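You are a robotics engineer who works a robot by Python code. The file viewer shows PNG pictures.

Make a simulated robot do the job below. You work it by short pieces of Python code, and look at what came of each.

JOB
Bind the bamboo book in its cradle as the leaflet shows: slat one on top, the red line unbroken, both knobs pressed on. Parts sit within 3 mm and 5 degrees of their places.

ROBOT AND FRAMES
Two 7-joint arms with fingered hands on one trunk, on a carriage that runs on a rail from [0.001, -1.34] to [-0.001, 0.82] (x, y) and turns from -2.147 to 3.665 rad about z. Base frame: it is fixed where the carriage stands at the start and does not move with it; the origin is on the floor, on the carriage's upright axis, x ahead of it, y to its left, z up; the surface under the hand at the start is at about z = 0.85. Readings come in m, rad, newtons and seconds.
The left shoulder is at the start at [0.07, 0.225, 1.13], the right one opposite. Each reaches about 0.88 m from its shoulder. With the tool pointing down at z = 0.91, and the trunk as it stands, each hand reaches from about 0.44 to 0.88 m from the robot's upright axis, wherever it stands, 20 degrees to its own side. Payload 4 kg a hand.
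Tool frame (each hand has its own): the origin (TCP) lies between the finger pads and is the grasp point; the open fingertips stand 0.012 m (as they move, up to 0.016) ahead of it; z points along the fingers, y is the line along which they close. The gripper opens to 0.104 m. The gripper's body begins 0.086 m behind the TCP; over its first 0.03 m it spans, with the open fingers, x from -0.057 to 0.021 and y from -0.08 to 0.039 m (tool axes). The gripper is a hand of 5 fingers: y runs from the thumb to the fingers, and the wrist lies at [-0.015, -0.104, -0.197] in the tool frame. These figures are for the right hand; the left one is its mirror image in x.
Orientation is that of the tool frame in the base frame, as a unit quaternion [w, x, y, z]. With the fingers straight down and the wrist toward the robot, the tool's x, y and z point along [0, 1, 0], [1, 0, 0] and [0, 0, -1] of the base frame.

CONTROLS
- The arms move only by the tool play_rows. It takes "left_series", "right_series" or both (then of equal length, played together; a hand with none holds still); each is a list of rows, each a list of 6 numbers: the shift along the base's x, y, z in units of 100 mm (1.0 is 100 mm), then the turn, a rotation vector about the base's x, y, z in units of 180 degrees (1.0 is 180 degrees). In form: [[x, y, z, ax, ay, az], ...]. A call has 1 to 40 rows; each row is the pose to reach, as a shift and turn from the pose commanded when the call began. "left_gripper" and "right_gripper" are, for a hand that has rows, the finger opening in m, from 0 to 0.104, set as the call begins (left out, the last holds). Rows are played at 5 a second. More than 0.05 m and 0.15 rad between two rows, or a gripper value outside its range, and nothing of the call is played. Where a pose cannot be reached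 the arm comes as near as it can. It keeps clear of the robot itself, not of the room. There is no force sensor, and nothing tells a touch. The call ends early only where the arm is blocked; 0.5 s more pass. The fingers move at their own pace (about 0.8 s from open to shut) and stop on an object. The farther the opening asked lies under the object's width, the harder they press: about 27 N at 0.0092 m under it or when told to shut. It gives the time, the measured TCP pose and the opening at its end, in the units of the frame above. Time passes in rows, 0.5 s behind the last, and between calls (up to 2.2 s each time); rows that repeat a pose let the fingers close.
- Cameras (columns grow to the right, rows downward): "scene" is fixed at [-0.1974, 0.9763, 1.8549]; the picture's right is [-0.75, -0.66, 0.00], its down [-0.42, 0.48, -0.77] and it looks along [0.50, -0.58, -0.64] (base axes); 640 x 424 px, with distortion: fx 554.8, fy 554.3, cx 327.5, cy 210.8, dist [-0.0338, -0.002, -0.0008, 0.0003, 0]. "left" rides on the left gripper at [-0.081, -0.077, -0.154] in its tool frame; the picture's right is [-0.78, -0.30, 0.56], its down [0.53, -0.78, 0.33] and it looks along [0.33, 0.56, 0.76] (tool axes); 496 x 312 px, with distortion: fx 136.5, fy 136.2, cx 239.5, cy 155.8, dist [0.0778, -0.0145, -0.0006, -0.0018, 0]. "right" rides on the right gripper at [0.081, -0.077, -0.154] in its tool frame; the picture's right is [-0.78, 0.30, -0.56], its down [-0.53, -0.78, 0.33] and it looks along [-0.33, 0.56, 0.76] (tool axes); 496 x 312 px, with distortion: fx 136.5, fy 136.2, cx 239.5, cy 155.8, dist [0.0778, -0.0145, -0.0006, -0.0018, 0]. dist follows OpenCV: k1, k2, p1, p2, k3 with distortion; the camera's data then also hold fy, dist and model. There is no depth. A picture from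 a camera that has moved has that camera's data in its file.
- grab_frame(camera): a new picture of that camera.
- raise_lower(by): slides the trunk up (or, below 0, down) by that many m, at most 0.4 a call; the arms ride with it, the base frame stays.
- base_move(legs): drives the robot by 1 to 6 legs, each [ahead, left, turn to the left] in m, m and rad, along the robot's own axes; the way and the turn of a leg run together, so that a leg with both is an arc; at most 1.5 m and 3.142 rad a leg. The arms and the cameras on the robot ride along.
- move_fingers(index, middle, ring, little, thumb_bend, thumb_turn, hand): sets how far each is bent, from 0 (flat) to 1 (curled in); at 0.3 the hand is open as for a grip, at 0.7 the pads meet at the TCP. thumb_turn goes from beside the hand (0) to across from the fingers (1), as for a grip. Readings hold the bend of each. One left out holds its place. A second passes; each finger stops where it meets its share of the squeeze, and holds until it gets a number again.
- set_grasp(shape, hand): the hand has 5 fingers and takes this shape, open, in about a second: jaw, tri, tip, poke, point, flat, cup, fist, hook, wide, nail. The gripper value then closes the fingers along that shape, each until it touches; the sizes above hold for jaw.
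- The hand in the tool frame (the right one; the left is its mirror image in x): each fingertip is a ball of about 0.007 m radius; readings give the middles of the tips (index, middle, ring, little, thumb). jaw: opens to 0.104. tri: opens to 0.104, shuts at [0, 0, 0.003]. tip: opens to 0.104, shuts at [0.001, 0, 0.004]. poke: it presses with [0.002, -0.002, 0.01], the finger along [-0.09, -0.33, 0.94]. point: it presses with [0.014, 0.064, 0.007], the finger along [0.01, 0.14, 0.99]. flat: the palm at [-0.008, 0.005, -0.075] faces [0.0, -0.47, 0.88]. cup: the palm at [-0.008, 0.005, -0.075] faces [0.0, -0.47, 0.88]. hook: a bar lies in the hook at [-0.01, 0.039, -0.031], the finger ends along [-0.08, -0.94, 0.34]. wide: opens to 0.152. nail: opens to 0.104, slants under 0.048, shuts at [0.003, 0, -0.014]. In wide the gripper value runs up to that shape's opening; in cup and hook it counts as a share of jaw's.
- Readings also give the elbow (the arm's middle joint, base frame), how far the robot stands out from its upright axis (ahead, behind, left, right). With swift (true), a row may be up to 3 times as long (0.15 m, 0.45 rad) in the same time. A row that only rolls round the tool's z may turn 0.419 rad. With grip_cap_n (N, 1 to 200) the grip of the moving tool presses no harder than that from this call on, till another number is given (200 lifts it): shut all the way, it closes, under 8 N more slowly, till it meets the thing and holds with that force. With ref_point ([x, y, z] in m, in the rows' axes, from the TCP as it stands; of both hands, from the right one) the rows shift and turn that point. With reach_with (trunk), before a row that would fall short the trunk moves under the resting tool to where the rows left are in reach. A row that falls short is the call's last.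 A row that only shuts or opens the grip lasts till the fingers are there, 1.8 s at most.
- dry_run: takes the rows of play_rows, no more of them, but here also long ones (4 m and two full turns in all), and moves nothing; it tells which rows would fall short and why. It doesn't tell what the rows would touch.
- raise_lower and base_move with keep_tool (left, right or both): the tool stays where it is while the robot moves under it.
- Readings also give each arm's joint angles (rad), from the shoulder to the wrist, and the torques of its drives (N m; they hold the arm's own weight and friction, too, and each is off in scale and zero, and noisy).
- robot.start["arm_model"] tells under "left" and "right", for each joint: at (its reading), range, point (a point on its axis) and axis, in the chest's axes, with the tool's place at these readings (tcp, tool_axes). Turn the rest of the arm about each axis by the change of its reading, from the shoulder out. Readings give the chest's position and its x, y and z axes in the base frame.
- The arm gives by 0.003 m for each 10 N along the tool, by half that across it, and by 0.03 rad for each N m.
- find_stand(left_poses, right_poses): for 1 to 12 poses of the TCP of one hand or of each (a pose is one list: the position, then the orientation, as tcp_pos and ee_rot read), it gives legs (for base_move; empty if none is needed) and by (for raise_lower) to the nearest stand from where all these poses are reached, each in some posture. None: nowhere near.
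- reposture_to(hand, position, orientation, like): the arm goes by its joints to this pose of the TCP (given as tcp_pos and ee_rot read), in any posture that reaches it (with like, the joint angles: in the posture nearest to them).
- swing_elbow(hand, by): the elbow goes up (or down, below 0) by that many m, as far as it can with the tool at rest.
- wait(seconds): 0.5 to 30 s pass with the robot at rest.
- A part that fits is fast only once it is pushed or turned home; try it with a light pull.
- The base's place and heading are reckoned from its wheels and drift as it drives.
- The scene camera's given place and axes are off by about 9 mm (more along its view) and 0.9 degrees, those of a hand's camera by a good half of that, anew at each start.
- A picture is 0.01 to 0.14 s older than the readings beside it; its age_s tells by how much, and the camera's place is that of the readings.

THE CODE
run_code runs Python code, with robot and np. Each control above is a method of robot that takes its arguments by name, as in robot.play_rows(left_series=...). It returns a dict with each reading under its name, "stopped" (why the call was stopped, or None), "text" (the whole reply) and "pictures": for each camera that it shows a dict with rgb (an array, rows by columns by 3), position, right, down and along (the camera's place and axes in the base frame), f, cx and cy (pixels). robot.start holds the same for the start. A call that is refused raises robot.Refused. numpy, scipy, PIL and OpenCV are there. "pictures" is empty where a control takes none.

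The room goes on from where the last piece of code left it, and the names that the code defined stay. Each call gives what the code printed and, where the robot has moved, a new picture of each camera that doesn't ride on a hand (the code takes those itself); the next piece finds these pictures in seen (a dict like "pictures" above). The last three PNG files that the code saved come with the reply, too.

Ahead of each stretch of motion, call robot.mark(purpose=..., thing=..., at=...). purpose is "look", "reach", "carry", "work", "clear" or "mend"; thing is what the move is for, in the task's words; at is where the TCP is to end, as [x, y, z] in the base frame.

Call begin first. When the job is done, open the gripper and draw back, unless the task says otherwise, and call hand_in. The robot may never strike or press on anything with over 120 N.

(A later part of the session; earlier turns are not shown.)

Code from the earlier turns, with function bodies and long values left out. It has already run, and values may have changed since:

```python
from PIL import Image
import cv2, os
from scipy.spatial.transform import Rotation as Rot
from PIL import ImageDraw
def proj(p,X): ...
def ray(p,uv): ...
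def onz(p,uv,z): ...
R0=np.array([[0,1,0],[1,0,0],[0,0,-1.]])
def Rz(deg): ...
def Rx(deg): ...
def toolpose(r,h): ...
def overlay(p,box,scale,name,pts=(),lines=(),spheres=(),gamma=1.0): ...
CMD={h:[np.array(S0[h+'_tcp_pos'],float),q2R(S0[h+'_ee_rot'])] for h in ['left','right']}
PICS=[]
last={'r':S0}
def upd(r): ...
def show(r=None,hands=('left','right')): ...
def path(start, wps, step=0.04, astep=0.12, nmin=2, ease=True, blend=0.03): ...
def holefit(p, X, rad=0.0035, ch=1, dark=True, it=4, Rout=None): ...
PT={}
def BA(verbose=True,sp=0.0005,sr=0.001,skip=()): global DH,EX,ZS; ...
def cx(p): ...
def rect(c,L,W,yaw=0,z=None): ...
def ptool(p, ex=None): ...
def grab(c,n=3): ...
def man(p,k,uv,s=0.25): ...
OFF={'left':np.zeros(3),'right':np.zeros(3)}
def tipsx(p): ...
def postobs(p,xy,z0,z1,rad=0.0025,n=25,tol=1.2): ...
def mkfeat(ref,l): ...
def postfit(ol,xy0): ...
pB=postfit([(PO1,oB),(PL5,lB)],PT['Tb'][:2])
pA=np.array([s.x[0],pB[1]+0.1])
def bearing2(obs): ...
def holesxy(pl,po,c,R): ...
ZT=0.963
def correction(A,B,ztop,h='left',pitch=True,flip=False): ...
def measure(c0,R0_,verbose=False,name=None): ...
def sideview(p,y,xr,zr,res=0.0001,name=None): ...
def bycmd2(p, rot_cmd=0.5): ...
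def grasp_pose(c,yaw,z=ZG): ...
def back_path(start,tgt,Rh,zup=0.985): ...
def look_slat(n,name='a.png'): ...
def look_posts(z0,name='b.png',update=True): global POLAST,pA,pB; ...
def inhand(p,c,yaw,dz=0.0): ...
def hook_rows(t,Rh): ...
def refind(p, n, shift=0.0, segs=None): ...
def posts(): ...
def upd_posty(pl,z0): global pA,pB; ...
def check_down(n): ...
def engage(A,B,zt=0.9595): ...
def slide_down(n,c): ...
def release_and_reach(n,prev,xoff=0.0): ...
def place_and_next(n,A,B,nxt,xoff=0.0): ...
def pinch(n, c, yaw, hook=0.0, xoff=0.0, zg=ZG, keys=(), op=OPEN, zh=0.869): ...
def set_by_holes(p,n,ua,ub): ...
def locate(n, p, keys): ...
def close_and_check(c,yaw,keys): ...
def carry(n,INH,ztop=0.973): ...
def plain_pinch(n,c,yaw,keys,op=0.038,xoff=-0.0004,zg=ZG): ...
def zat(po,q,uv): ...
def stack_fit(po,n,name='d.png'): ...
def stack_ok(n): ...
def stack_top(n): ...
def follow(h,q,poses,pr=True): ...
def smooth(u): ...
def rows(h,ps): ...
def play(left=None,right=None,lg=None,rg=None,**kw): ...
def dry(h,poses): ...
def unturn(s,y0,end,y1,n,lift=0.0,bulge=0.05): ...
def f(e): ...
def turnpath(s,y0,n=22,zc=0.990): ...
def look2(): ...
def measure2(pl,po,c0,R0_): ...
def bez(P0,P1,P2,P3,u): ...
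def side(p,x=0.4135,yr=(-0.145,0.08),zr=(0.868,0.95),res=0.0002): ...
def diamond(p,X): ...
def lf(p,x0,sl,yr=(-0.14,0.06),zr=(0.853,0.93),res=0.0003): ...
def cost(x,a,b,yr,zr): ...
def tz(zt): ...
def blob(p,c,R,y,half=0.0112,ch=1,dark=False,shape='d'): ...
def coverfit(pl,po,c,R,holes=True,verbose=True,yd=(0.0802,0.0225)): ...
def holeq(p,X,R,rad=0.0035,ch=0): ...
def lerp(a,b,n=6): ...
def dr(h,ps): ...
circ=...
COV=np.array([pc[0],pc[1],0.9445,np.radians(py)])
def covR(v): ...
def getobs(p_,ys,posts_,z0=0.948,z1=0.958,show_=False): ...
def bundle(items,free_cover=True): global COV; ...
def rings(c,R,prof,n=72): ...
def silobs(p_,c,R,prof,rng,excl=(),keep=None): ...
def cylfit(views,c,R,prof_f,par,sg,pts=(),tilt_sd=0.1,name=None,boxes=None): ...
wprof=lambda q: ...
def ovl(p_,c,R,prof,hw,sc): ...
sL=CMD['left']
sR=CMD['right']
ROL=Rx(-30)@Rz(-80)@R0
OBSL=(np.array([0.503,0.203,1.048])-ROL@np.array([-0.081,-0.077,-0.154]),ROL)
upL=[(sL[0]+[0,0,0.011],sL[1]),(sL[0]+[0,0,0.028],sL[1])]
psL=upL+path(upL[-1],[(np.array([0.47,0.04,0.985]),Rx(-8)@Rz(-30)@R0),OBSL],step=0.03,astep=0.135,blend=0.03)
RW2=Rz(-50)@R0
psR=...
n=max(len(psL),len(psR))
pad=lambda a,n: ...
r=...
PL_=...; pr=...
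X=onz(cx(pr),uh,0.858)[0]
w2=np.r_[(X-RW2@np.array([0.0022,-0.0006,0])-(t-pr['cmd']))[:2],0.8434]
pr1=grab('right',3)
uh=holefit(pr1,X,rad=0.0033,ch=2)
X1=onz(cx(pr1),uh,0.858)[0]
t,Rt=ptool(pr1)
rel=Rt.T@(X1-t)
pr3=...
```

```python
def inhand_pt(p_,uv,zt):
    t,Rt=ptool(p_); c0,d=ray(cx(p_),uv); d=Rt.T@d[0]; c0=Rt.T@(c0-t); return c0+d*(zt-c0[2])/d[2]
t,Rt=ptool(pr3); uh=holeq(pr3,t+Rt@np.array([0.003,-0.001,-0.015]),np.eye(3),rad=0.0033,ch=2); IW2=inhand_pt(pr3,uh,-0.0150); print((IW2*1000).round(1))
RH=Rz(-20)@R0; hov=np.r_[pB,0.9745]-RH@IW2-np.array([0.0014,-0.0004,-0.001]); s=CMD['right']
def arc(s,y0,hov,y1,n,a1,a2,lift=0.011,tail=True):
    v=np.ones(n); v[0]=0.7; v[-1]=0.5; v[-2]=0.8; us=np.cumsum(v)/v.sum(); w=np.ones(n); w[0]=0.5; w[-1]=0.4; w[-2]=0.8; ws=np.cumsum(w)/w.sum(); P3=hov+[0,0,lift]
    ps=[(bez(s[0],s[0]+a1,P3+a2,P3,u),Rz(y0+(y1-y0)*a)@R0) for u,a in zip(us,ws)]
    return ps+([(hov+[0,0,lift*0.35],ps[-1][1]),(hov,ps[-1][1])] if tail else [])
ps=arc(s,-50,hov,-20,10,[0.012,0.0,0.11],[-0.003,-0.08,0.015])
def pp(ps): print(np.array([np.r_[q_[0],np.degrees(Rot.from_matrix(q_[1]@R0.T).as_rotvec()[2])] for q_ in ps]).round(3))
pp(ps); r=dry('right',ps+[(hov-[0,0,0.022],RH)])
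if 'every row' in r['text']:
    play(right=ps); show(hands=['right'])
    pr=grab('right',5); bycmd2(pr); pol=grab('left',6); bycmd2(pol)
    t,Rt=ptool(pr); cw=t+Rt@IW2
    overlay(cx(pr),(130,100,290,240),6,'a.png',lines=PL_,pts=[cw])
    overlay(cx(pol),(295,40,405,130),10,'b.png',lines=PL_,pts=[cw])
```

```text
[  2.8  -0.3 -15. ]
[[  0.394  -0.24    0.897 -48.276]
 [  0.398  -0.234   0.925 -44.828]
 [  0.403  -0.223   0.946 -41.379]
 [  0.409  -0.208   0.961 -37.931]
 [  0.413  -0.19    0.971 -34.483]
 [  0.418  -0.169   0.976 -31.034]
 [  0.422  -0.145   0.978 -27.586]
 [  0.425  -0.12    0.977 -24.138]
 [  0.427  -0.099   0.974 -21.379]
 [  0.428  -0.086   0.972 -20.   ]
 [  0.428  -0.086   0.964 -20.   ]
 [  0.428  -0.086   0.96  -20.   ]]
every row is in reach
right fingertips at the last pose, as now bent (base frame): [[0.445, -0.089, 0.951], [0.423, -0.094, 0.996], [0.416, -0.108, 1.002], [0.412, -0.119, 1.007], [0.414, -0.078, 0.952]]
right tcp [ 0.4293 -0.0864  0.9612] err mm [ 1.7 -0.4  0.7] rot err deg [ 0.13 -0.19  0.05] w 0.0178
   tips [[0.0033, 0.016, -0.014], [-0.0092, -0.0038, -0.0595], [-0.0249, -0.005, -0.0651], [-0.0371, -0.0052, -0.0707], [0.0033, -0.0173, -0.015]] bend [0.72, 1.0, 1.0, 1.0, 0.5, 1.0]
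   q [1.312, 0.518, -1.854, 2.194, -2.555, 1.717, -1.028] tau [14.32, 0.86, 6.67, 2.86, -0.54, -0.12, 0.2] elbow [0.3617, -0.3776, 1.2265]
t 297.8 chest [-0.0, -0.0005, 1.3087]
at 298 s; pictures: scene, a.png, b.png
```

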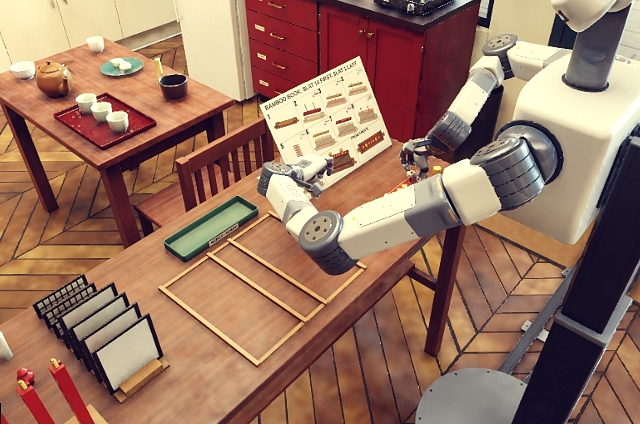

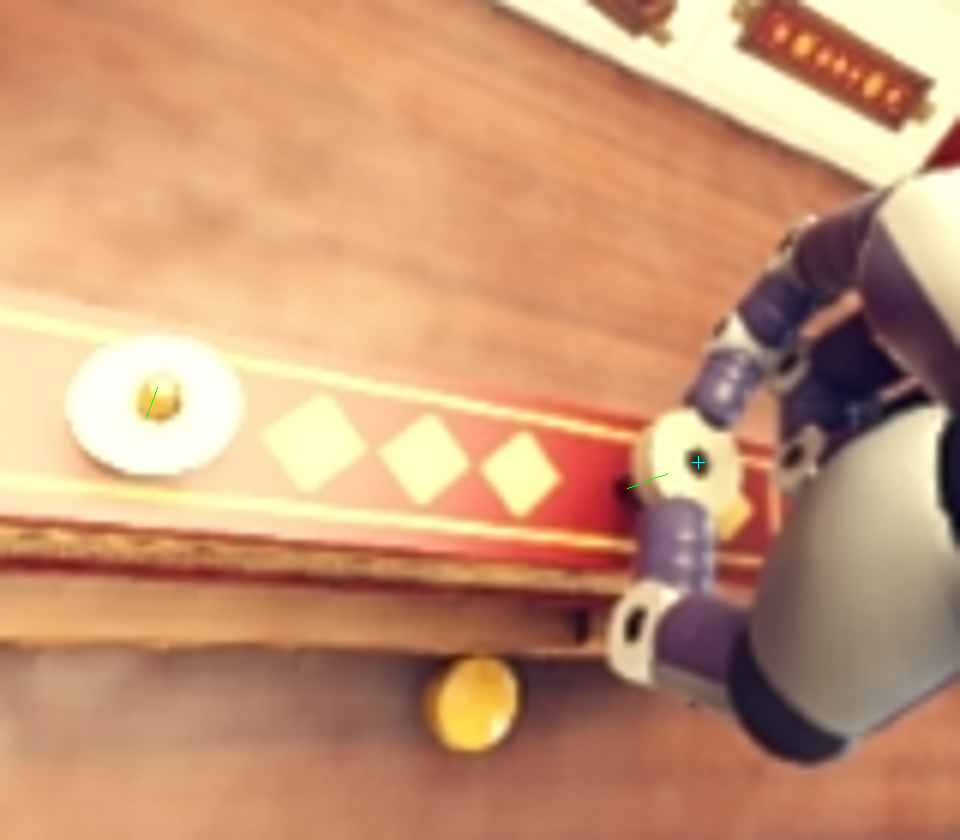

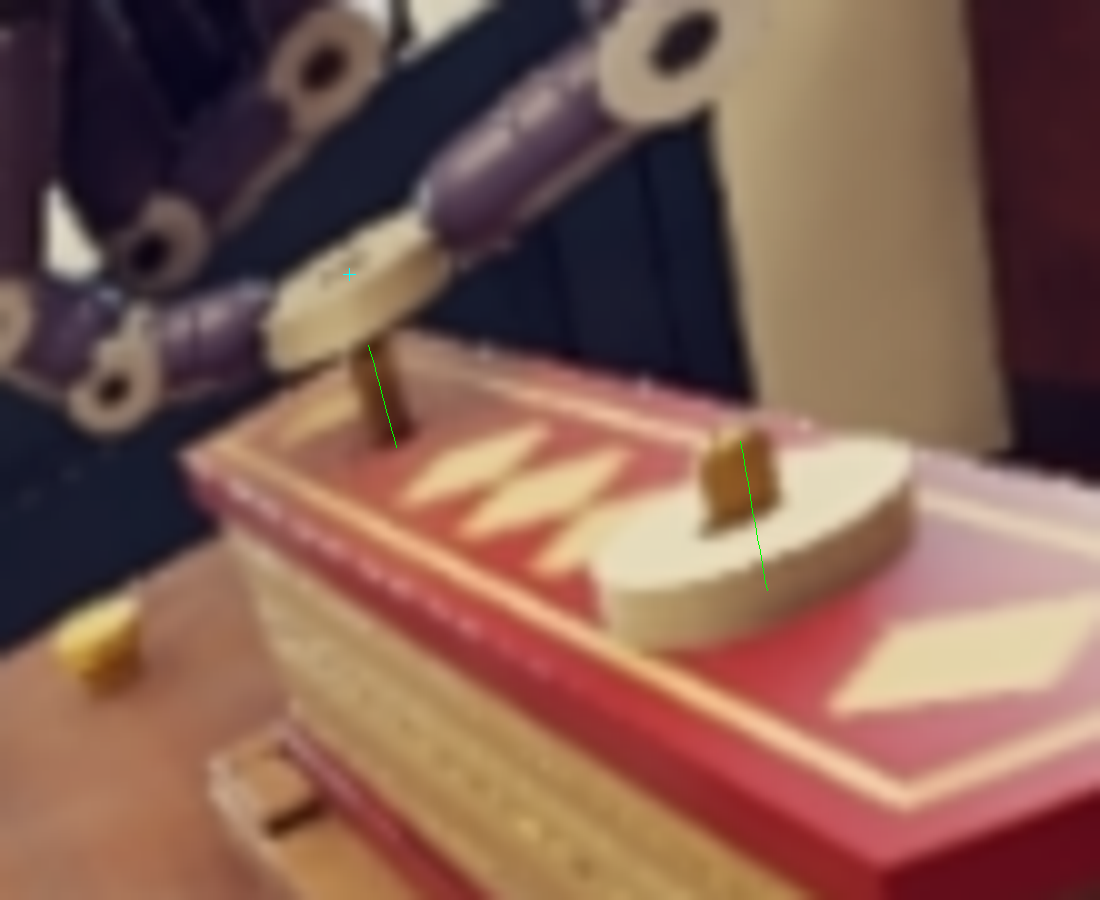

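```python
def getobs(p_,ys,posts_,show_=False,tol=2.0):
    c,R=covR(COV); D=[(y,blob(p_,c,R,y)[0]) for y in ys]; Q=[]
    for q_,za,zb in posts_:
        o=postobs(p_,q_,za,zb,rad=0.0028,n=12,tol=tol)
        if show_: print(np.round([x[3]*1000 for x in o],1),np.round([x[4] for x in o],2))
        Q+=[(q_,x[0],x[1],x[2]) for x in o if abs(x[3]-np.median([y[3] for y in o]))<0.0007]
    return D,Q
for rep in range(3):
    bundle([(pr,getobs(pr,(-0.022,0,0.022),[])),(pol,getobs(pol,(0.08,-0.022,0),[(pB,0.949,0.958),(pA,0.954,0.958)],show_=rep==2))],free_cover=False)
ur=holeq(pr,cw,np.eye(3),rad=0.0033,ch=1); ulh=holeq(pol,cw+[0,0,0.001],np.eye(3),rad=0.0033,ch=1); xy,zs=bearing2([(pr,ur),(pol,ulh)]); print('hole - post',((xy-pB)*1000).round(2),zs)
cW,RWs,par=cylfit([(pr,[(115,215),(330,30)]),(pol,[(50,175),(215,5)])],np.r_[xy,np.mean(zs)],np.eye(3),wprof,[0.0122,0.0066],np.array([0.0001,0.0003]),pts=[(pr,np.zeros(3),ur,0.08),(pol,np.zeros(3),ulh,0.1)],name='c.png')
bot=cW-RWs[:,2]*par[1]; print('top - post',((cW[:2]-pB)*1000).round(2),'bottom - post',((bot[:2]-pB)*1000).round(2),bot[2].round(4))
c,R=covR(COV); dm=[np.array([[0.0095,y,0],[0,y+0.0095,0],[-0.0095,y,0],[0,y-0.0095,0],[0.0095,y,0]])@R.T+c for y in(-0.08,-0.022,0,0.022,0.08)]
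a=overlay(cx(pr),(135,145,265,205),8,None,lines=PL_+dm); b=overlay(cx(pol),(305,55,410,120),10,None,lines=PL_+dm)
I=Image.new('RGB',(1050,a.height+b.height)); I.paste(a,(0,0)); I.paste(b,(0,a.height)); I.save('b.png')
```

```text
178 right shift [-0.   0.2  0.2 -0.2  0.1 -0.3] diam [[0.06, -0.06], [-0.01, -0.02], [-0.06, 0.07]] post []
179 left shift [-2.4  2.   1.2 -0.9  2.2 -2.6] diam [[0.01, 0.13], [-0.13, -0.05], [0.04, -0.1]] post (np.float64(0.05), np.float64(0.28), 24)
cover [-0.39  0.34] 0.9454 0.27
178 right shift [-0.1 -0.   0.2  0.  -0.  -0.2] diam [[0.05, -0.06], [-0.01, -0.02], [-0.04, 0.07]] post []
179 left shift [ 0.7 -0.1 -0.3  0.2 -0.   0.1] diam [[0.01, -0.03], [-0.09, -0.01], [0.05, 0.06]] post (np.float64(0.01), np.float64(0.09), 24)
cover [-0.39  0.34] 0.9454 0.27
[5.  5.1 5.4 5.5 5.5 5.2 5.2 5.2 5.3 5.5 5.7 5.9] [ 0.17  0.12  0.02 -0.04 -0.14 -0.14 -0.15 -0.05 -0.    0.04 -0.06 -0.06]
[5.3 5.3 5.3 5.3 5.3 5.4 5.5 5.6 5.7 5.7 5.7 5.7] [-0.08 -0.04  0.01  0.11  0.1   0.05  0.05 -0.01 -0.01 -0.02 -0.02  0.08]
178 right shift [-0.1 -0.   0.2  0.  -0.  -0.1] diam [[0.04, -0.06], [-0.01, -0.02], [-0.03, 0.07]] post []
179 left shift [ 1.4 -0.1 -0.5  0.2 -0.3  0.2] diam [[0.02, -0.06], [-0.13, 0.02], [0.01, 0.08]] post (np.float64(0.01), np.float64(0.08), 24)
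cover [-0.39  0.34] 0.9454 0.27
hole - post [ 0.39 -1.21] [np.float64(0.9727302554186947), np.float64(0.9781257331047164)]
top [ 0.4291 -0.0826  0.9758] axis tilt deg [3.  1.3] par mm [12.14  8.07] sd [0.2  0.17 0.23] [1.  1.2] n [31, 48]
top - post [-0.53  1.05] bottom - post [-0.95  0.86] 0.9678
at 298 s; pictures: c.png, b.png
```

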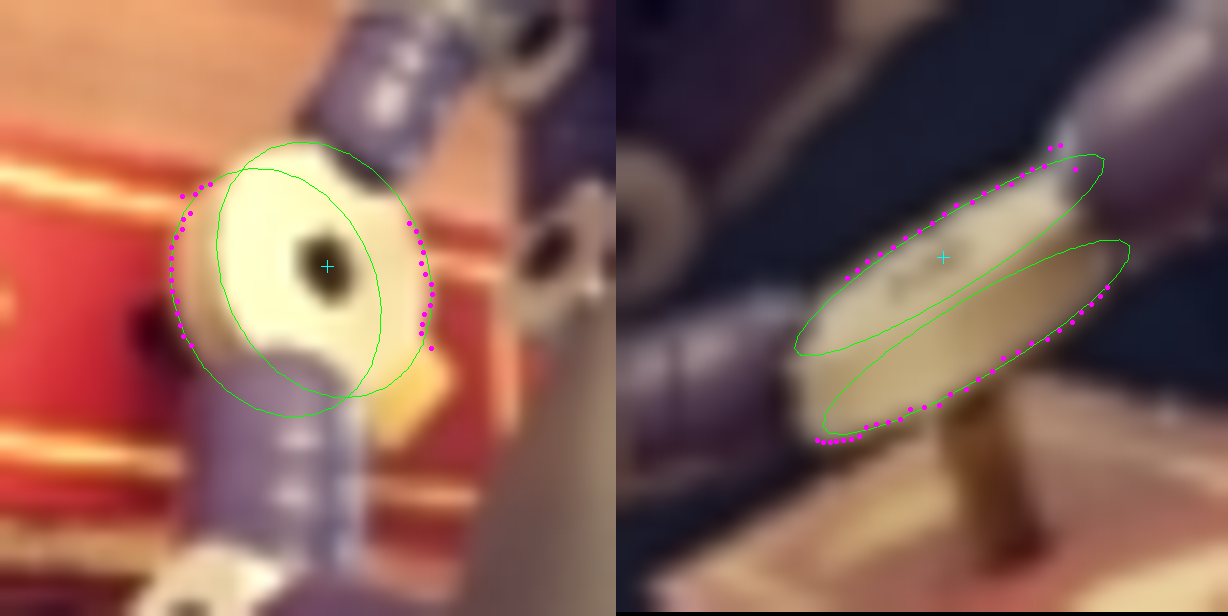

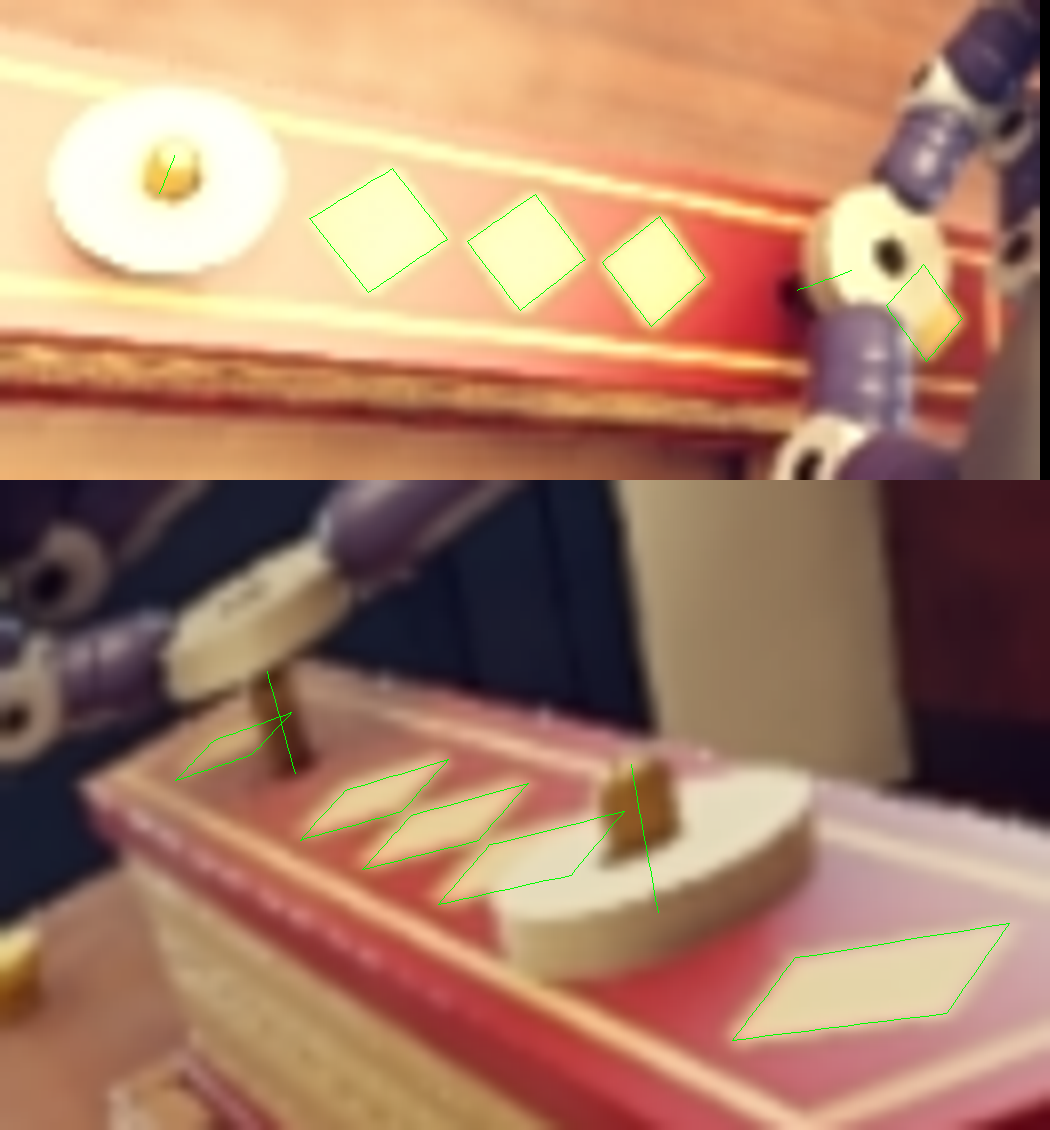

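```python
s=CMD['right']; d=np.array([0.0,0.0001,0])
play(right=[(s[0]+d+[0,0,-z],s[1]) for z in(0.003,0.006,0.0095,0.0125)]); show(hands=['right'])
pr=grab('right',4); bycmd2(pr); pol2=grab('left',5); EX[pol2['id']]=EX[pol['id']].copy()
ce=np.r_[pB,0.9627]
a=ovl(pr,ce,np.eye(3),[(0.0122,0)],20,15); b=ovl(pol2,ce,np.eye(3),[(0.0122,0)],20,15)
I=Image.new('RGB',(1200,600)); I.paste(a,(0,0)); I.paste(b,(600,0)); I.save('b.png')
```

```text
right tcp [ 0.4293 -0.086   0.9469] err mm [ 1.7 -0.1 -1.1] rot err deg [ 0.13 -0.19  0.05] w 0.0183
   tips [[0.0033, 0.016, -0.014], [-0.0092, -0.0038, -0.0595], [-0.0242, -0.0043, -0.0646], [-0.0371, -0.0052, -0.0707], [0.0016, -0.0175, -0.015]] bend [0.73, 1.0, 1.0, 1.0, 0.5, 1.0]
   q [1.293, 0.511, -1.874, 2.171, -2.585, 1.698, -1.021] tau [13.99, 0.26, 6.04, 2.74, -0.61, -0.19, 0.07] elbow [0.3607, -0.3747, 1.2165]
t 299.1 chest [-0.0, -0.0004, 1.3087]
at 299 s; pictures: scene, b.png
```

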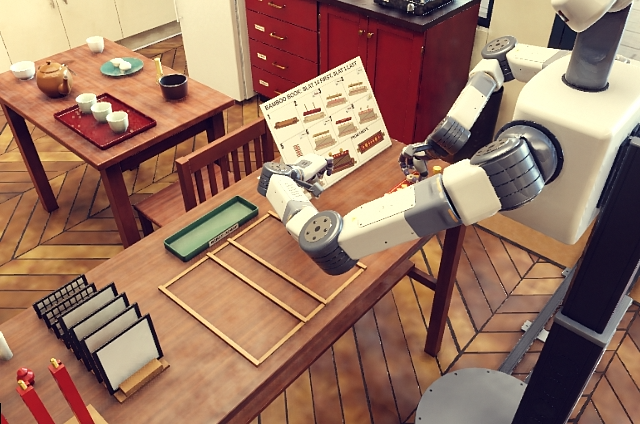

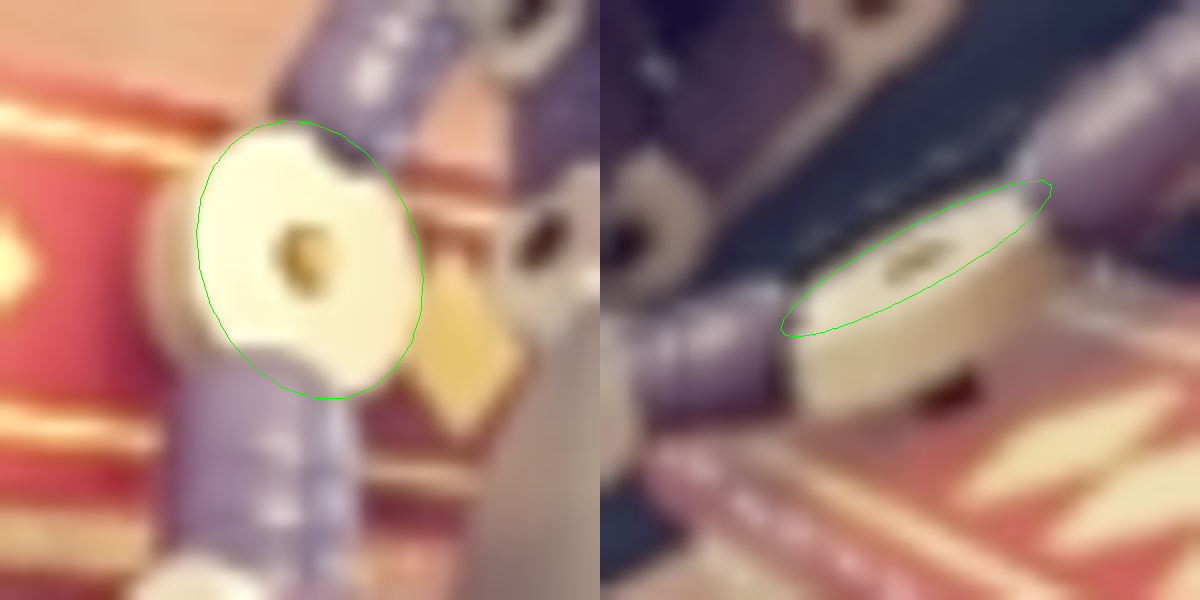

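```python
s=CMD['right']
play(right=[(s[0]+[0,0,-z],s[1]) for z in(0.005,0.0088)]); show(hands=['right'])
def vplane(p_,c,hw=0.02,zr=(0.845,0.885),res=0.00008):
    pc_=cx(p_); v=c-pc_['position']; el=np.degrees(np.arctan2(-v[2],np.hypot(v[0],v[1]))); v/=np.linalg.norm(v); o=np.cross(v,[0,0,1]); o/=np.linalg.norm(o); up=np.cross(o,v)
    g=np.arange(-hw,hw,res); A,B=np.meshgrid(g,-g); uv=proj(pc_,c+A[...,None]*o+B[...,None]*up).astype(np.float32)
    I=Image.fromarray(cv2.remap(p_['rgb'],uv[...,0],uv[...,1],cv2.INTER_CUBIC)); d=ImageDraw.Draw(I)
    for a in np.arange(-0.015,0.016,0.005):
        for b in np.arange(-0.015,0.016,0.005): u,w=(a+hw)/res,(hw-b)/res; d.line([(u-2,w),(u+2,w)],fill=(0,255,255)); d.line([(u,w-2),(u,w+2)],fill=(0,255,255))
    d.text((4,4),f"{p_['id']} elev {el:.0f} dist {np.linalg.norm(c-pc_['position']):.2f}",fill=(255,255,255)); return I
k1=np.r_[PT['K1'][:2],0.862]; k2=np.r_[PT['K2'][:2],0.862]
ims=[vplane(PICS[161],k1),vplane(PICS[170],k1),vplane(PICS[162],k1),vplane(pol,k2),vplane(PICS[162],k2),vplane(PICS[173] if PICS[173]['cam']=='right' else pr1,k2)]
I=Image.new('RGB',(1500,1000)); [I.paste(a,(500*(i%3),500*(i//3))) for i,a in enumerate(ims)]; I.save('a.png')
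Image.fromarray(lf(PICS[146],0.659,0.55,(-0.14,0.05),(0.865,0.95),0.00015)).save('b.png')
```

```text
right tcp [ 0.43   -0.0866  0.9403] err mm [ 2.4 -0.7  1.1] rot err deg [ 0.29 -0.22  0.05] w 0.0185
   tips [[0.0033, 0.016, -0.014], [-0.0092, -0.0038, -0.0595], [-0.0242, -0.0043, -0.0646], [-0.0371, -0.0052, -0.0707], [0.0016, -0.0175, -0.015]] bend [0.73, 1.0, 1.0, 1.0, 0.5, 1.0]
   q [1.281, 0.51, -1.885, 2.161, -2.602, 1.689, -1.016] tau [13.26, 0.18, 5.49, 2.25, -0.39, -0.28, 0.22] elbow [0.3617, -0.3724, 1.2164]
t 299.7 chest [-0.0002, -0.0004, 1.3088]
at 300 s; pictures: scene, a.png, b.png
```

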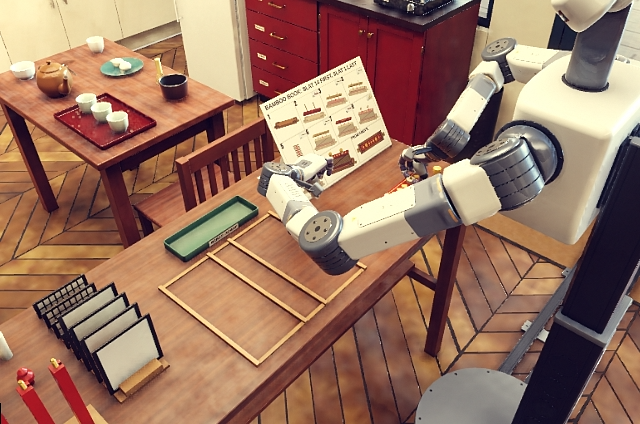

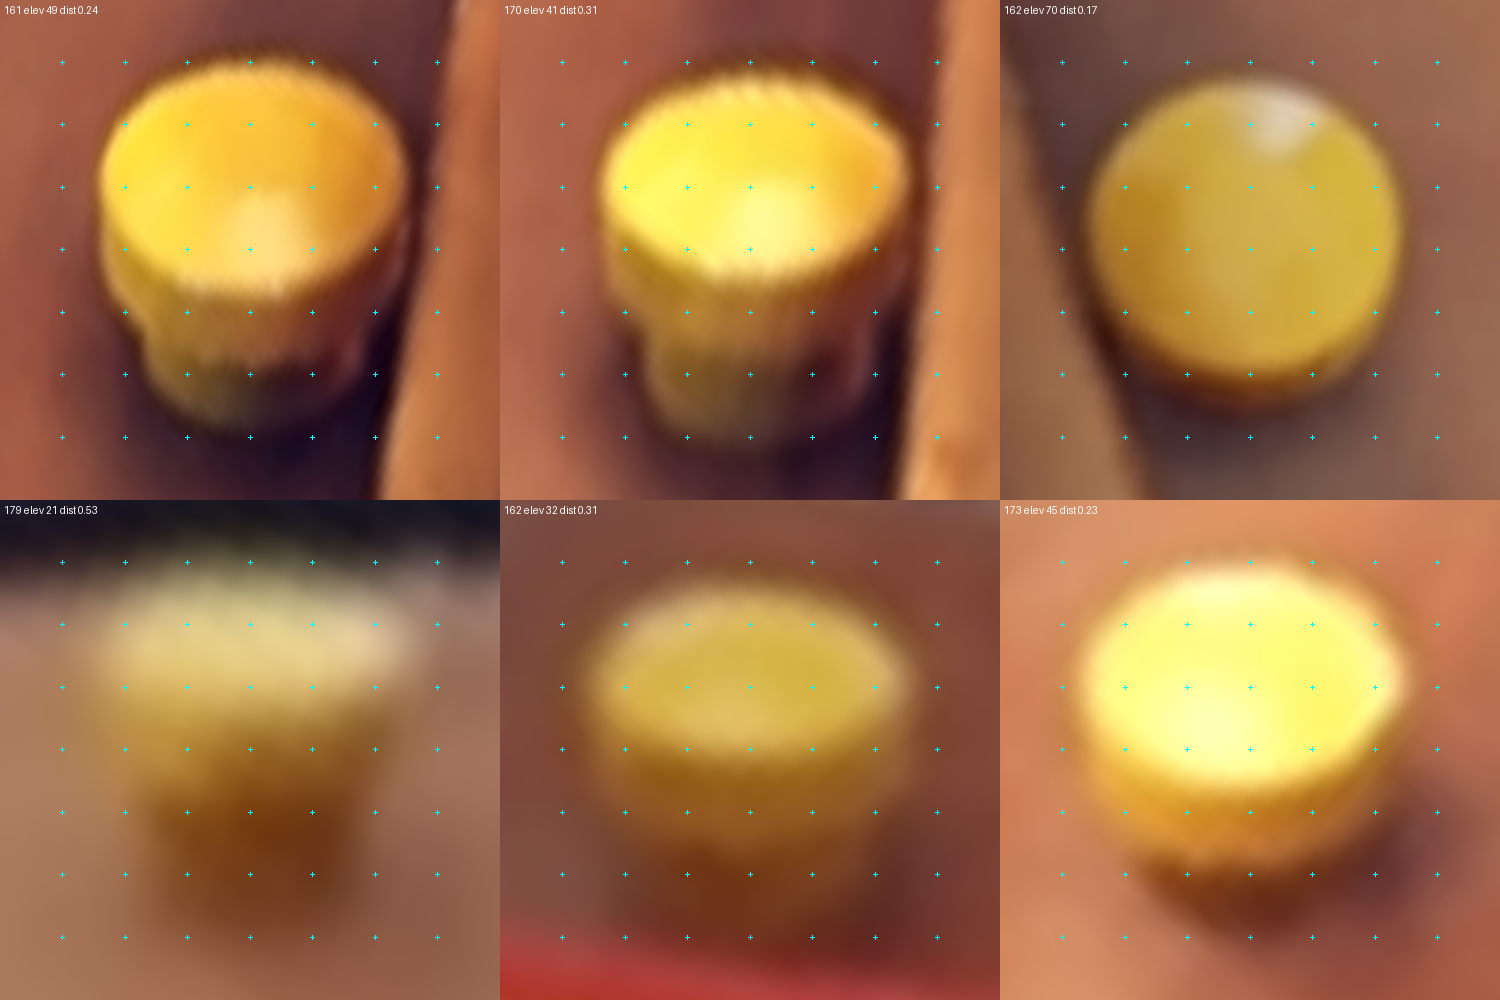

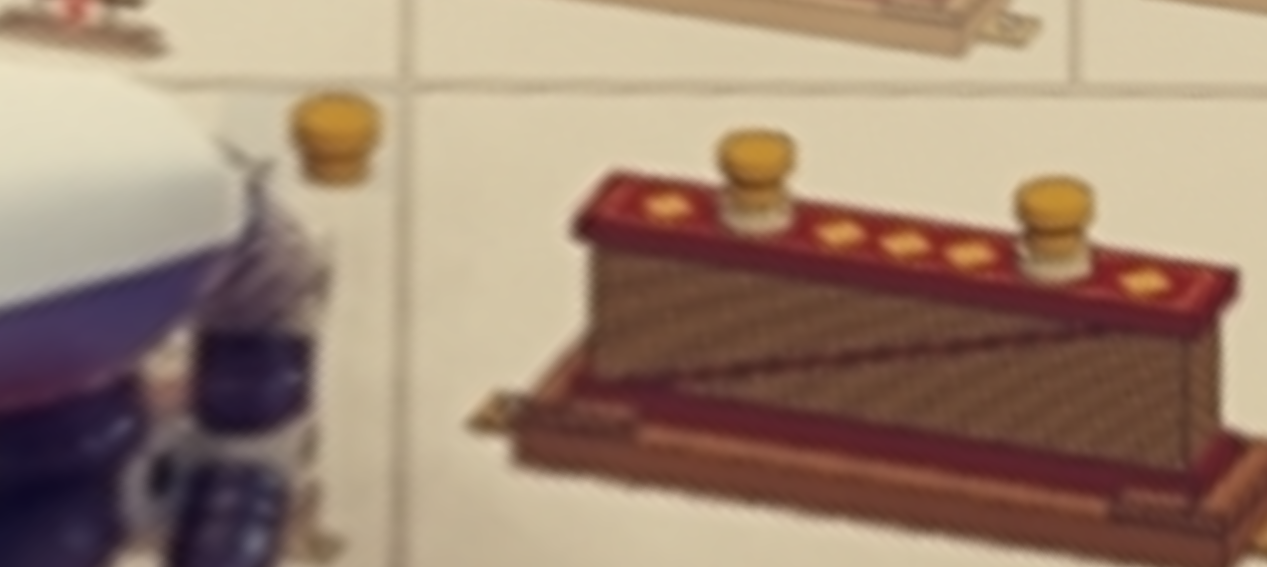

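```python
s=CMD['right']; RK1=Rz(-90)@R0; TIPR=np.array([0.0027,-0.0006,-0.0145])
k1t=np.r_[0.3833,-0.0829,0.8657]-RK1@TIPR-np.array([0.0013,-0.0004,-0.0008]); print(k1t)
up=[(s[0]+[0,0,0.011],s[1]),(s[0]+[-0.001,0,0.026],Rz(-22)@R0)]
n=10; v=np.ones(n); us=np.cumsum(v)/v.sum(); w=np.ones(n); w[0]=0.9; w[-1]=0.4; w[-2]=0.8; ws=np.cumsum(w)/w.sum()
P0=up[-1][0]; P3=k1t+[-0.006,0,0.082]
ps=up+[(bez(P0,P0+[-0.015,0,0.02],P3+[-0.004,0,0.05],P3,u),Rz(-22-68*a)@R0) for u,a in zip(us,ws)]+[(k1t+[-0.004,0,0.060],RK1),(k1t+[-0.002,0,0.038],RK1),(k1t+[-0.001,0,0.026],RK1)]
pp(ps); r=dry('right',ps+[(k1t,RK1),(k1t+[0,0,0.12],RK1),(np.r_[pA,0.975],Rz(-20)@R0)])
if 'every row' in r['text']:
    robot.mark(purpose='clear',thing='second washer',at=P0.round(3).tolist())
    play(rg=0.036)
    robot.mark(purpose='reach',thing='first knob',at=k1t.round(3).tolist())
    play(right=ps); show(hands=['right'])
    pr=grab('right',4); bycmd2(pr); pol3=grab('left',5); EX[pol3['id']]=EX[pol['id']].copy(); psc=grab('scene',4)
    overlay(cx(pr),(60,20,340,290),4,'a.png',lines=PL_[1:]+dm[:4],spheres=[(x,0.007) for x in tipsx(pr)[[0,4]]],pts=[PT['K1'],PT['K2']])
    overlay(cx(pol3),(280,20,460,170),6,'b.png',lines=PL_+dm)
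```

```text
[ 0.3793 -0.0831  0.852 ]
[[  0.428  -0.086   0.95  -20.   ]
 [  0.427  -0.086   0.965 -22.   ]
 [  0.421  -0.086   0.971 -28.725]
 [  0.415  -0.086   0.974 -36.198]
 [  0.408  -0.085   0.977 -43.67 ]
 [  0.4    -0.085   0.977 -51.143]
 [  0.393  -0.084   0.976 -58.615]
 [  0.386  -0.084   0.972 -66.088]
 [  0.38   -0.084   0.967 -73.56 ]
 [  0.376  -0.083   0.958 -81.033]
 [  0.373  -0.083   0.948 -87.011]
 [  0.373  -0.083   0.934 -90.   ]
 [  0.375  -0.083   0.912 -90.   ]
 [  0.377  -0.083   0.89  -90.   ]
 [  0.378  -0.083   0.878 -90.   ]]
every row is in reach
right fingertips at the last pose, as now bent (base frame): [[0.447, 0.013, 0.988], [0.425, 0.009, 1.033], [0.419, -0.006, 1.039], [0.414, -0.017, 1.044], [0.416, 0.024, 0.989]]
right tcp [ 0.3799 -0.084   0.8762] err mm [ 1.6 -0.9 -1.8] rot err deg [ 0.  0. -0.] w 0.0349
   tips [[0.0021, 0.0251, -0.0143], [-0.0076, -0.0042, -0.0465], [-0.025, -0.0066, -0.0547], [-0.0369, -0.0079, -0.062], [0.0019, -0.0262, -0.0152]] bend [0.67, 0.93, 0.95, 0.96, 0.48, 1.0]
   q [1.342, 0.162, -2.061, 1.77, -1.822, 1.758, 0.162] tau [15.97, -1.35, 6.51, 2.07, 0.11, 0.19, 0.19] elbow [0.3968, -0.2652, 1.2197]
t 304.4 chest [-0.0005, -0.0008, 1.3051]
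at 304 s; pictures: scene, a.png, b.png
```

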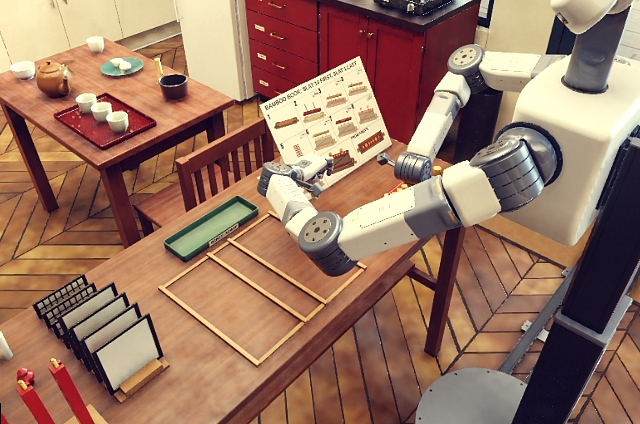

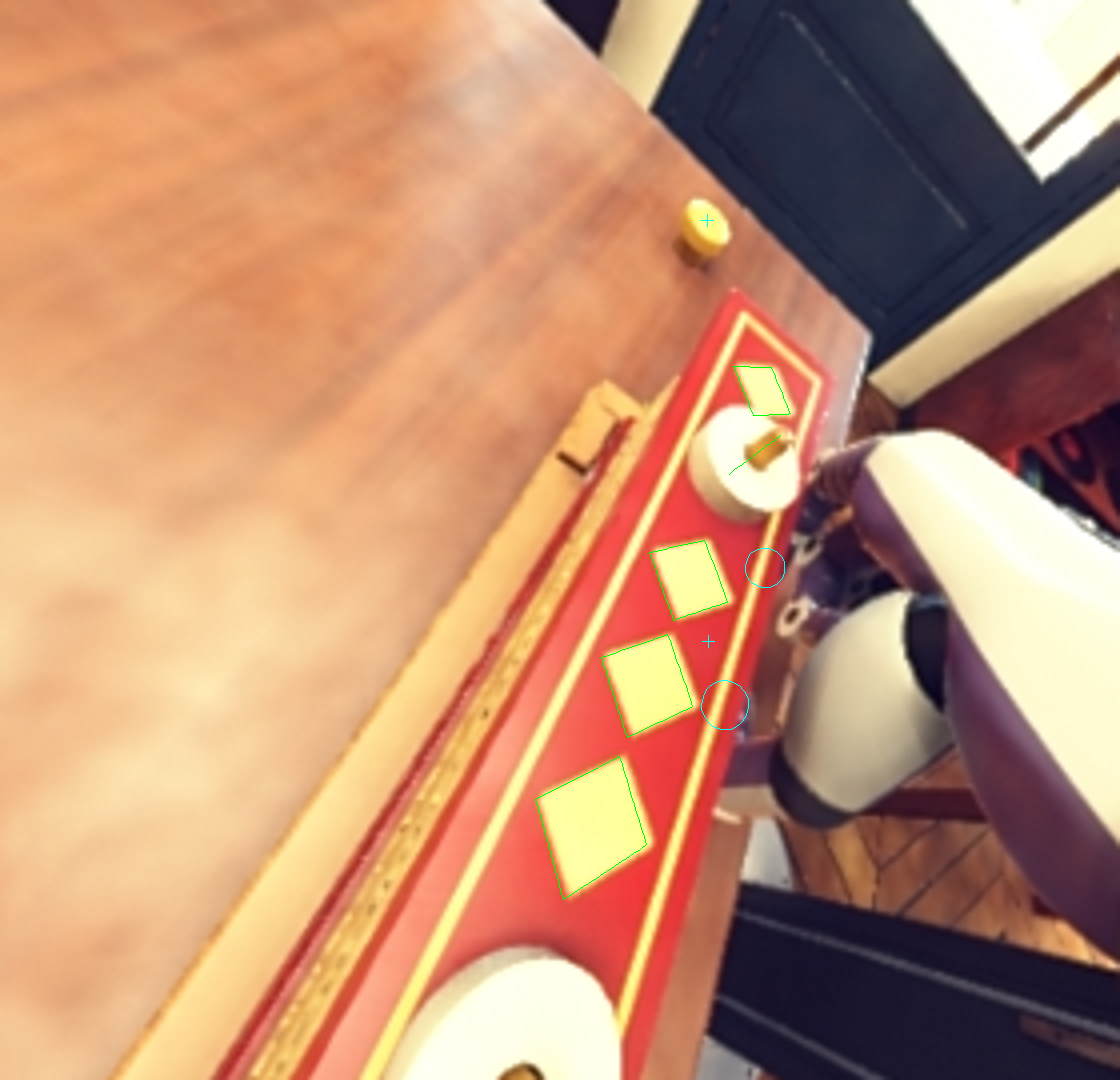

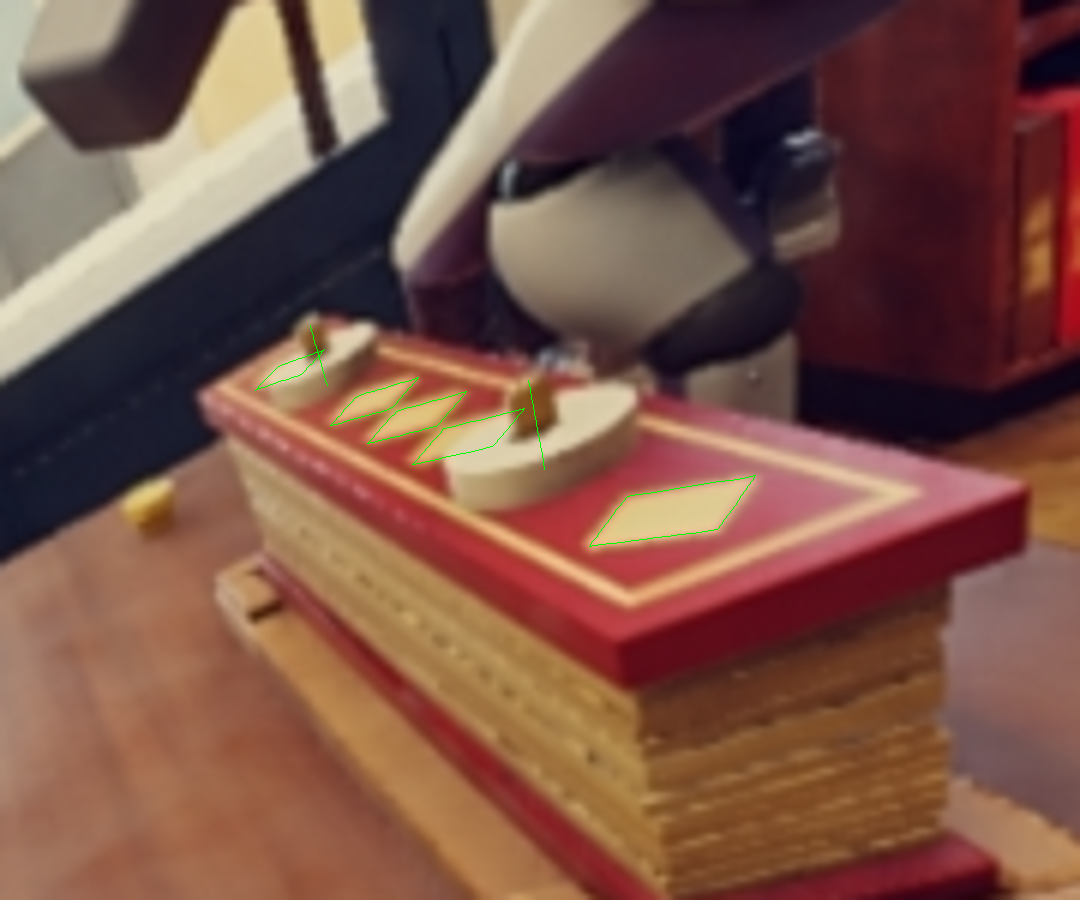

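```python
bundle([(pr,getobs(pr,(-0.08,-0.022,0,0.022),[]))],free_cover=False)
t,Rt=ptool(pr); off=t-pr['cmd']; print((off*1000).round(1))
k1t=np.r_[0.3833,-0.0829,0.8663]-RK1@TIPR-off; print(k1t)
play(right=[(k1t+[-0.0005,0,0.015],RK1),(k1t+[0,0,0.005],RK1),(k1t,RK1)]); show(hands=['right'])
tt,_=toolpose(last['r'],'right')
if tt[2]<k1t[2]+0.0025:
    play(rg=0.012,grip_cap_n=12); show(hands=['right'])
    if last['r']['right_gripper_width']>0.016:
        robot.mark(purpose='carry',thing='first knob onto the left post',at=[round(pA[0],3),round(pA[1],3),0.952])
        play(right=[(k1t+[-0.0005*k,0,0.008*k],RK1) for k in(0.7,1.7,2.7)]); show(hands=['right'])
psc=grab('scene',4); overlay(cx(psc),(385,150,465,240),10,'a.png',pts=[PT['K1']])
```

```text
182 right shift [-0.7  0.3  0.4 -0.7  0.2 -0.3] diam [[0.03, -0.16], [-0.12, 0.1], [-0.02, 0.11], [0.07, -0.07]] post []
cover [-0.39  0.34] 0.9454 0.27
[ 2.3  0.1 -1.6]
[ 0.37826047 -0.08357525  0.85341316]
right tcp [ 0.3794 -0.0837  0.8513] err mm [ 1.1 -0.1 -2.1] rot err deg [0.   0.   0.11] w 0.0349
   tips [[0.0021, 0.0251, -0.0143], [-0.0076, -0.0042, -0.0465], [-0.025, -0.0066, -0.0547], [-0.0369, -0.0079, -0.062], [0.0019, -0.0262, -0.0152]] bend [0.67, 0.93, 0.95, 0.96, 0.48, 1.0]
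   q [1.3, 0.145, -2.089, 1.717, -1.859, 1.723, 0.152] tau [15.29, -1.58, 6.74, 1.72, 0.42, 0.25, 0.13] elbow [0.395, -0.2577, 1.2039]
t 305.4 chest [-0.0005, -0.0007, 1.3051]
right tcp [ 0.3796 -0.0835  0.8515] err mm [ 1.3  0.1 -1.9] rot err deg [0.   0.   0.11] w 0.0184
   tips [[0.0026, 0.0164, -0.0138], [-0.0091, -0.0036, -0.053], [-0.0251, -0.0075, -0.061], [-0.0366, -0.0075, -0.0656], [0.0022, -0.017, -0.0154]] bend [0.73, 0.97, 0.99, 0.99, 0.5, 1.0]
   q [1.3, 0.145, -2.089, 1.717, -1.859, 1.724, 0.152] tau [15.2, -0.93, 6.26, 1.63, 0.32, 0.3, 0.22] elbow [0.395, -0.2577, 1.2039]
t 306.9 chest [-0.0005, -0.0007, 1.3051]
right tcp [ 0.3789 -0.0833  0.8735] err mm [ 2.   0.3 -1.5] rot err deg [0.   0.   0.11] w 0.0183
   tips [[0.0026, 0.0164, -0.0138], [-0.0088, -0.0021, -0.0593], [-0.025, -0.0052, -0.0646], [-0.0368, -0.0059, -0.0698], [0.0022, -0.017, -0.0154]] bend [0.73, 1.0, 1.0, 1.0, 0.5, 1.0]
   q [1.335, 0.162, -2.065, 1.772, -1.829, 1.752, 0.166] tau [15.98, -1.09, 6.75, 2.23, 0.32, 0.4, 0.08] elbow [0.3964, -0.264, 1.2151]
t 308.0 chest [-0.0005, -0.0007, 1.3051]
at 308 s; pictures: scene, a.png
```

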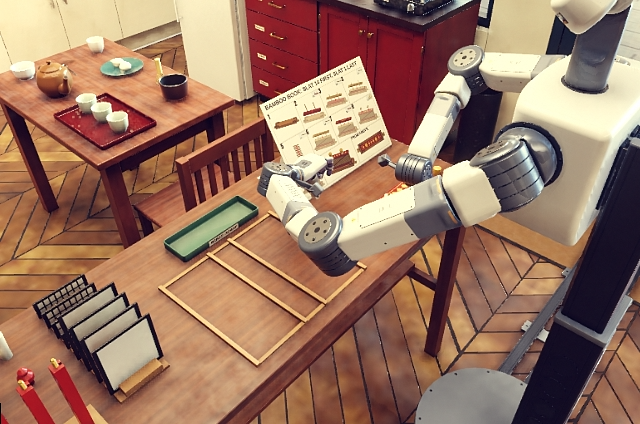

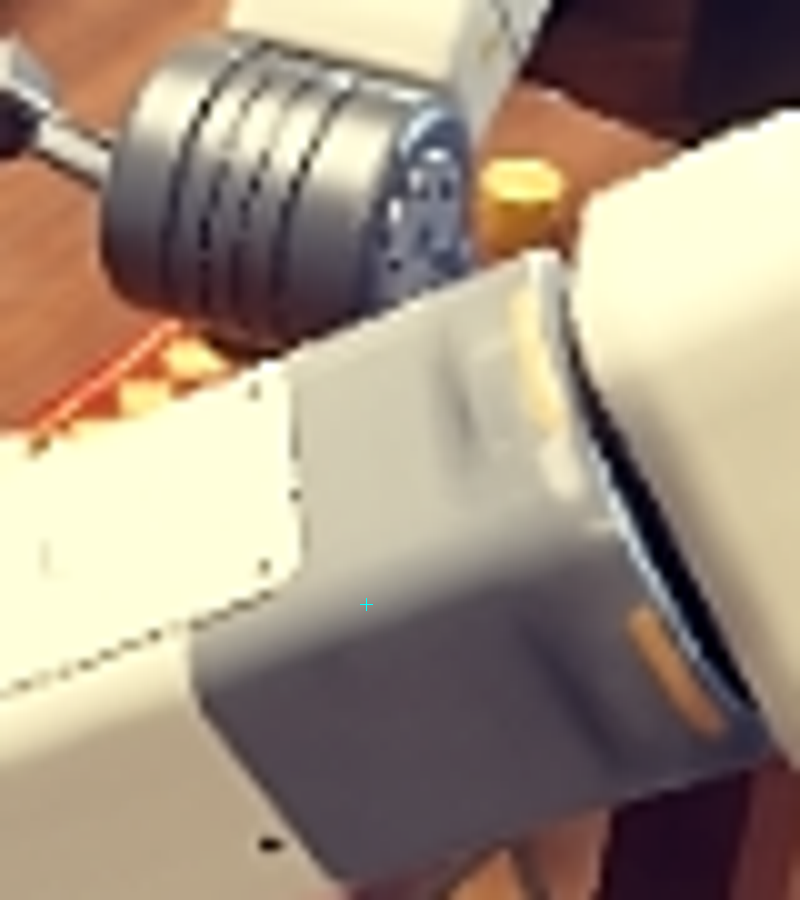

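```python
IK1=np.array([0.0026,-0.0004,-0.0182])   # middle of the head's top rim in the tool frame
RH=Rz(-20)@R0; hov=np.r_[pA,0.9875]-RH@IK1-np.array([0.0016,-0.0002,-0.0008]); s=CMD['right']; print(hov)
up=[(s[0]+[-0.002,0,0.018],RK1),(s[0]+[-0.003,0,0.042],RK1),(s[0]+[-0.003,0.002,0.066],Rz(-88)@R0)]
ps=up+arc(up[-1],-88,hov,-20,10,[0.0,0.012,0.055],[-0.025,-0.035,0.01],lift=0.010)
pp(ps); r=dry('right',ps+[(hov-[0,0,0.02],RH)])
if 'every row' in r['text']:
    play(right=ps); show(hands=['right'])
    pr=grab('right',5); bycmd2(pr); pol4=grab('left',6); EX[pol4['id']]=EX[pol['id']].copy()
    t,Rt=ptool(pr); ck=t+Rt@IK1; KP=[(0.012,0),(0.012,-0.0085),(0.009,-0.0185)]
    overlay(cx(pr),(170,110,330,250),6,'a.png',lines=PL_+dm,pts=[ck])
    overlay(cx(pol4),(310,20,430,130),9,'b.png',lines=PL_+[circ(ck+[0,0,z],r_) for r_,z in KP],pts=[ck])
```

```text
[0.42725981 0.01401761 0.9701    ]
[[  0.375  -0.084   0.893 -90.   ]
 [  0.374  -0.084   0.917 -90.   ]
 [  0.374  -0.082   0.941 -88.   ]
 [  0.374  -0.078   0.953 -84.092]
 [  0.377  -0.071   0.966 -76.276]
 [  0.381  -0.062   0.976 -68.46 ]
 [  0.386  -0.052   0.982 -60.644]
 [  0.393  -0.04    0.985 -52.828]
 [  0.4    -0.027   0.987 -45.011]
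 [  0.408  -0.015   0.986 -37.195]
 [  0.416  -0.002   0.984 -29.379]
 [  0.423   0.008   0.982 -23.126]
 [  0.427   0.014   0.98  -20.   ]
 [  0.427   0.014   0.974 -20.   ]
 [  0.427   0.014   0.97  -20.   ]]
every row is in reach
right fingertips at the last pose, as now bent (base frame): [[0.445, 0.011, 0.963], [0.423, 0.006, 1.008], [0.416, -0.008, 1.014], [0.411, -0.019, 1.019], [0.413, 0.021, 0.965]]
right tcp [0.4288 0.0132 0.9674] err mm [ 1.5 -0.8 -2.7] rot err deg [-0.25 -0.04 -0.11] w 0.0183
   tips [[0.0026, 0.0164, -0.0138], [-0.0088, -0.0021, -0.0593], [-0.025, -0.0052, -0.0646], [-0.0368, -0.0059, -0.0698], [0.0022, -0.017, -0.0154]] bend [0.73, 1.0, 1.0, 1.0, 0.5, 1.0]
   q [1.651, 0.072, -2.089, 2.004, -2.185, 1.545, -0.717] tau [15.85, -0.5, 6.82, 0.45, -0.4, 0.1, 0.22] elbow [0.4105, -0.2305, 1.3187]
t 311.4 chest [0.0001, -0.0005, 1.3042]
at 311 s; pictures: scene, a.png, b.png
```

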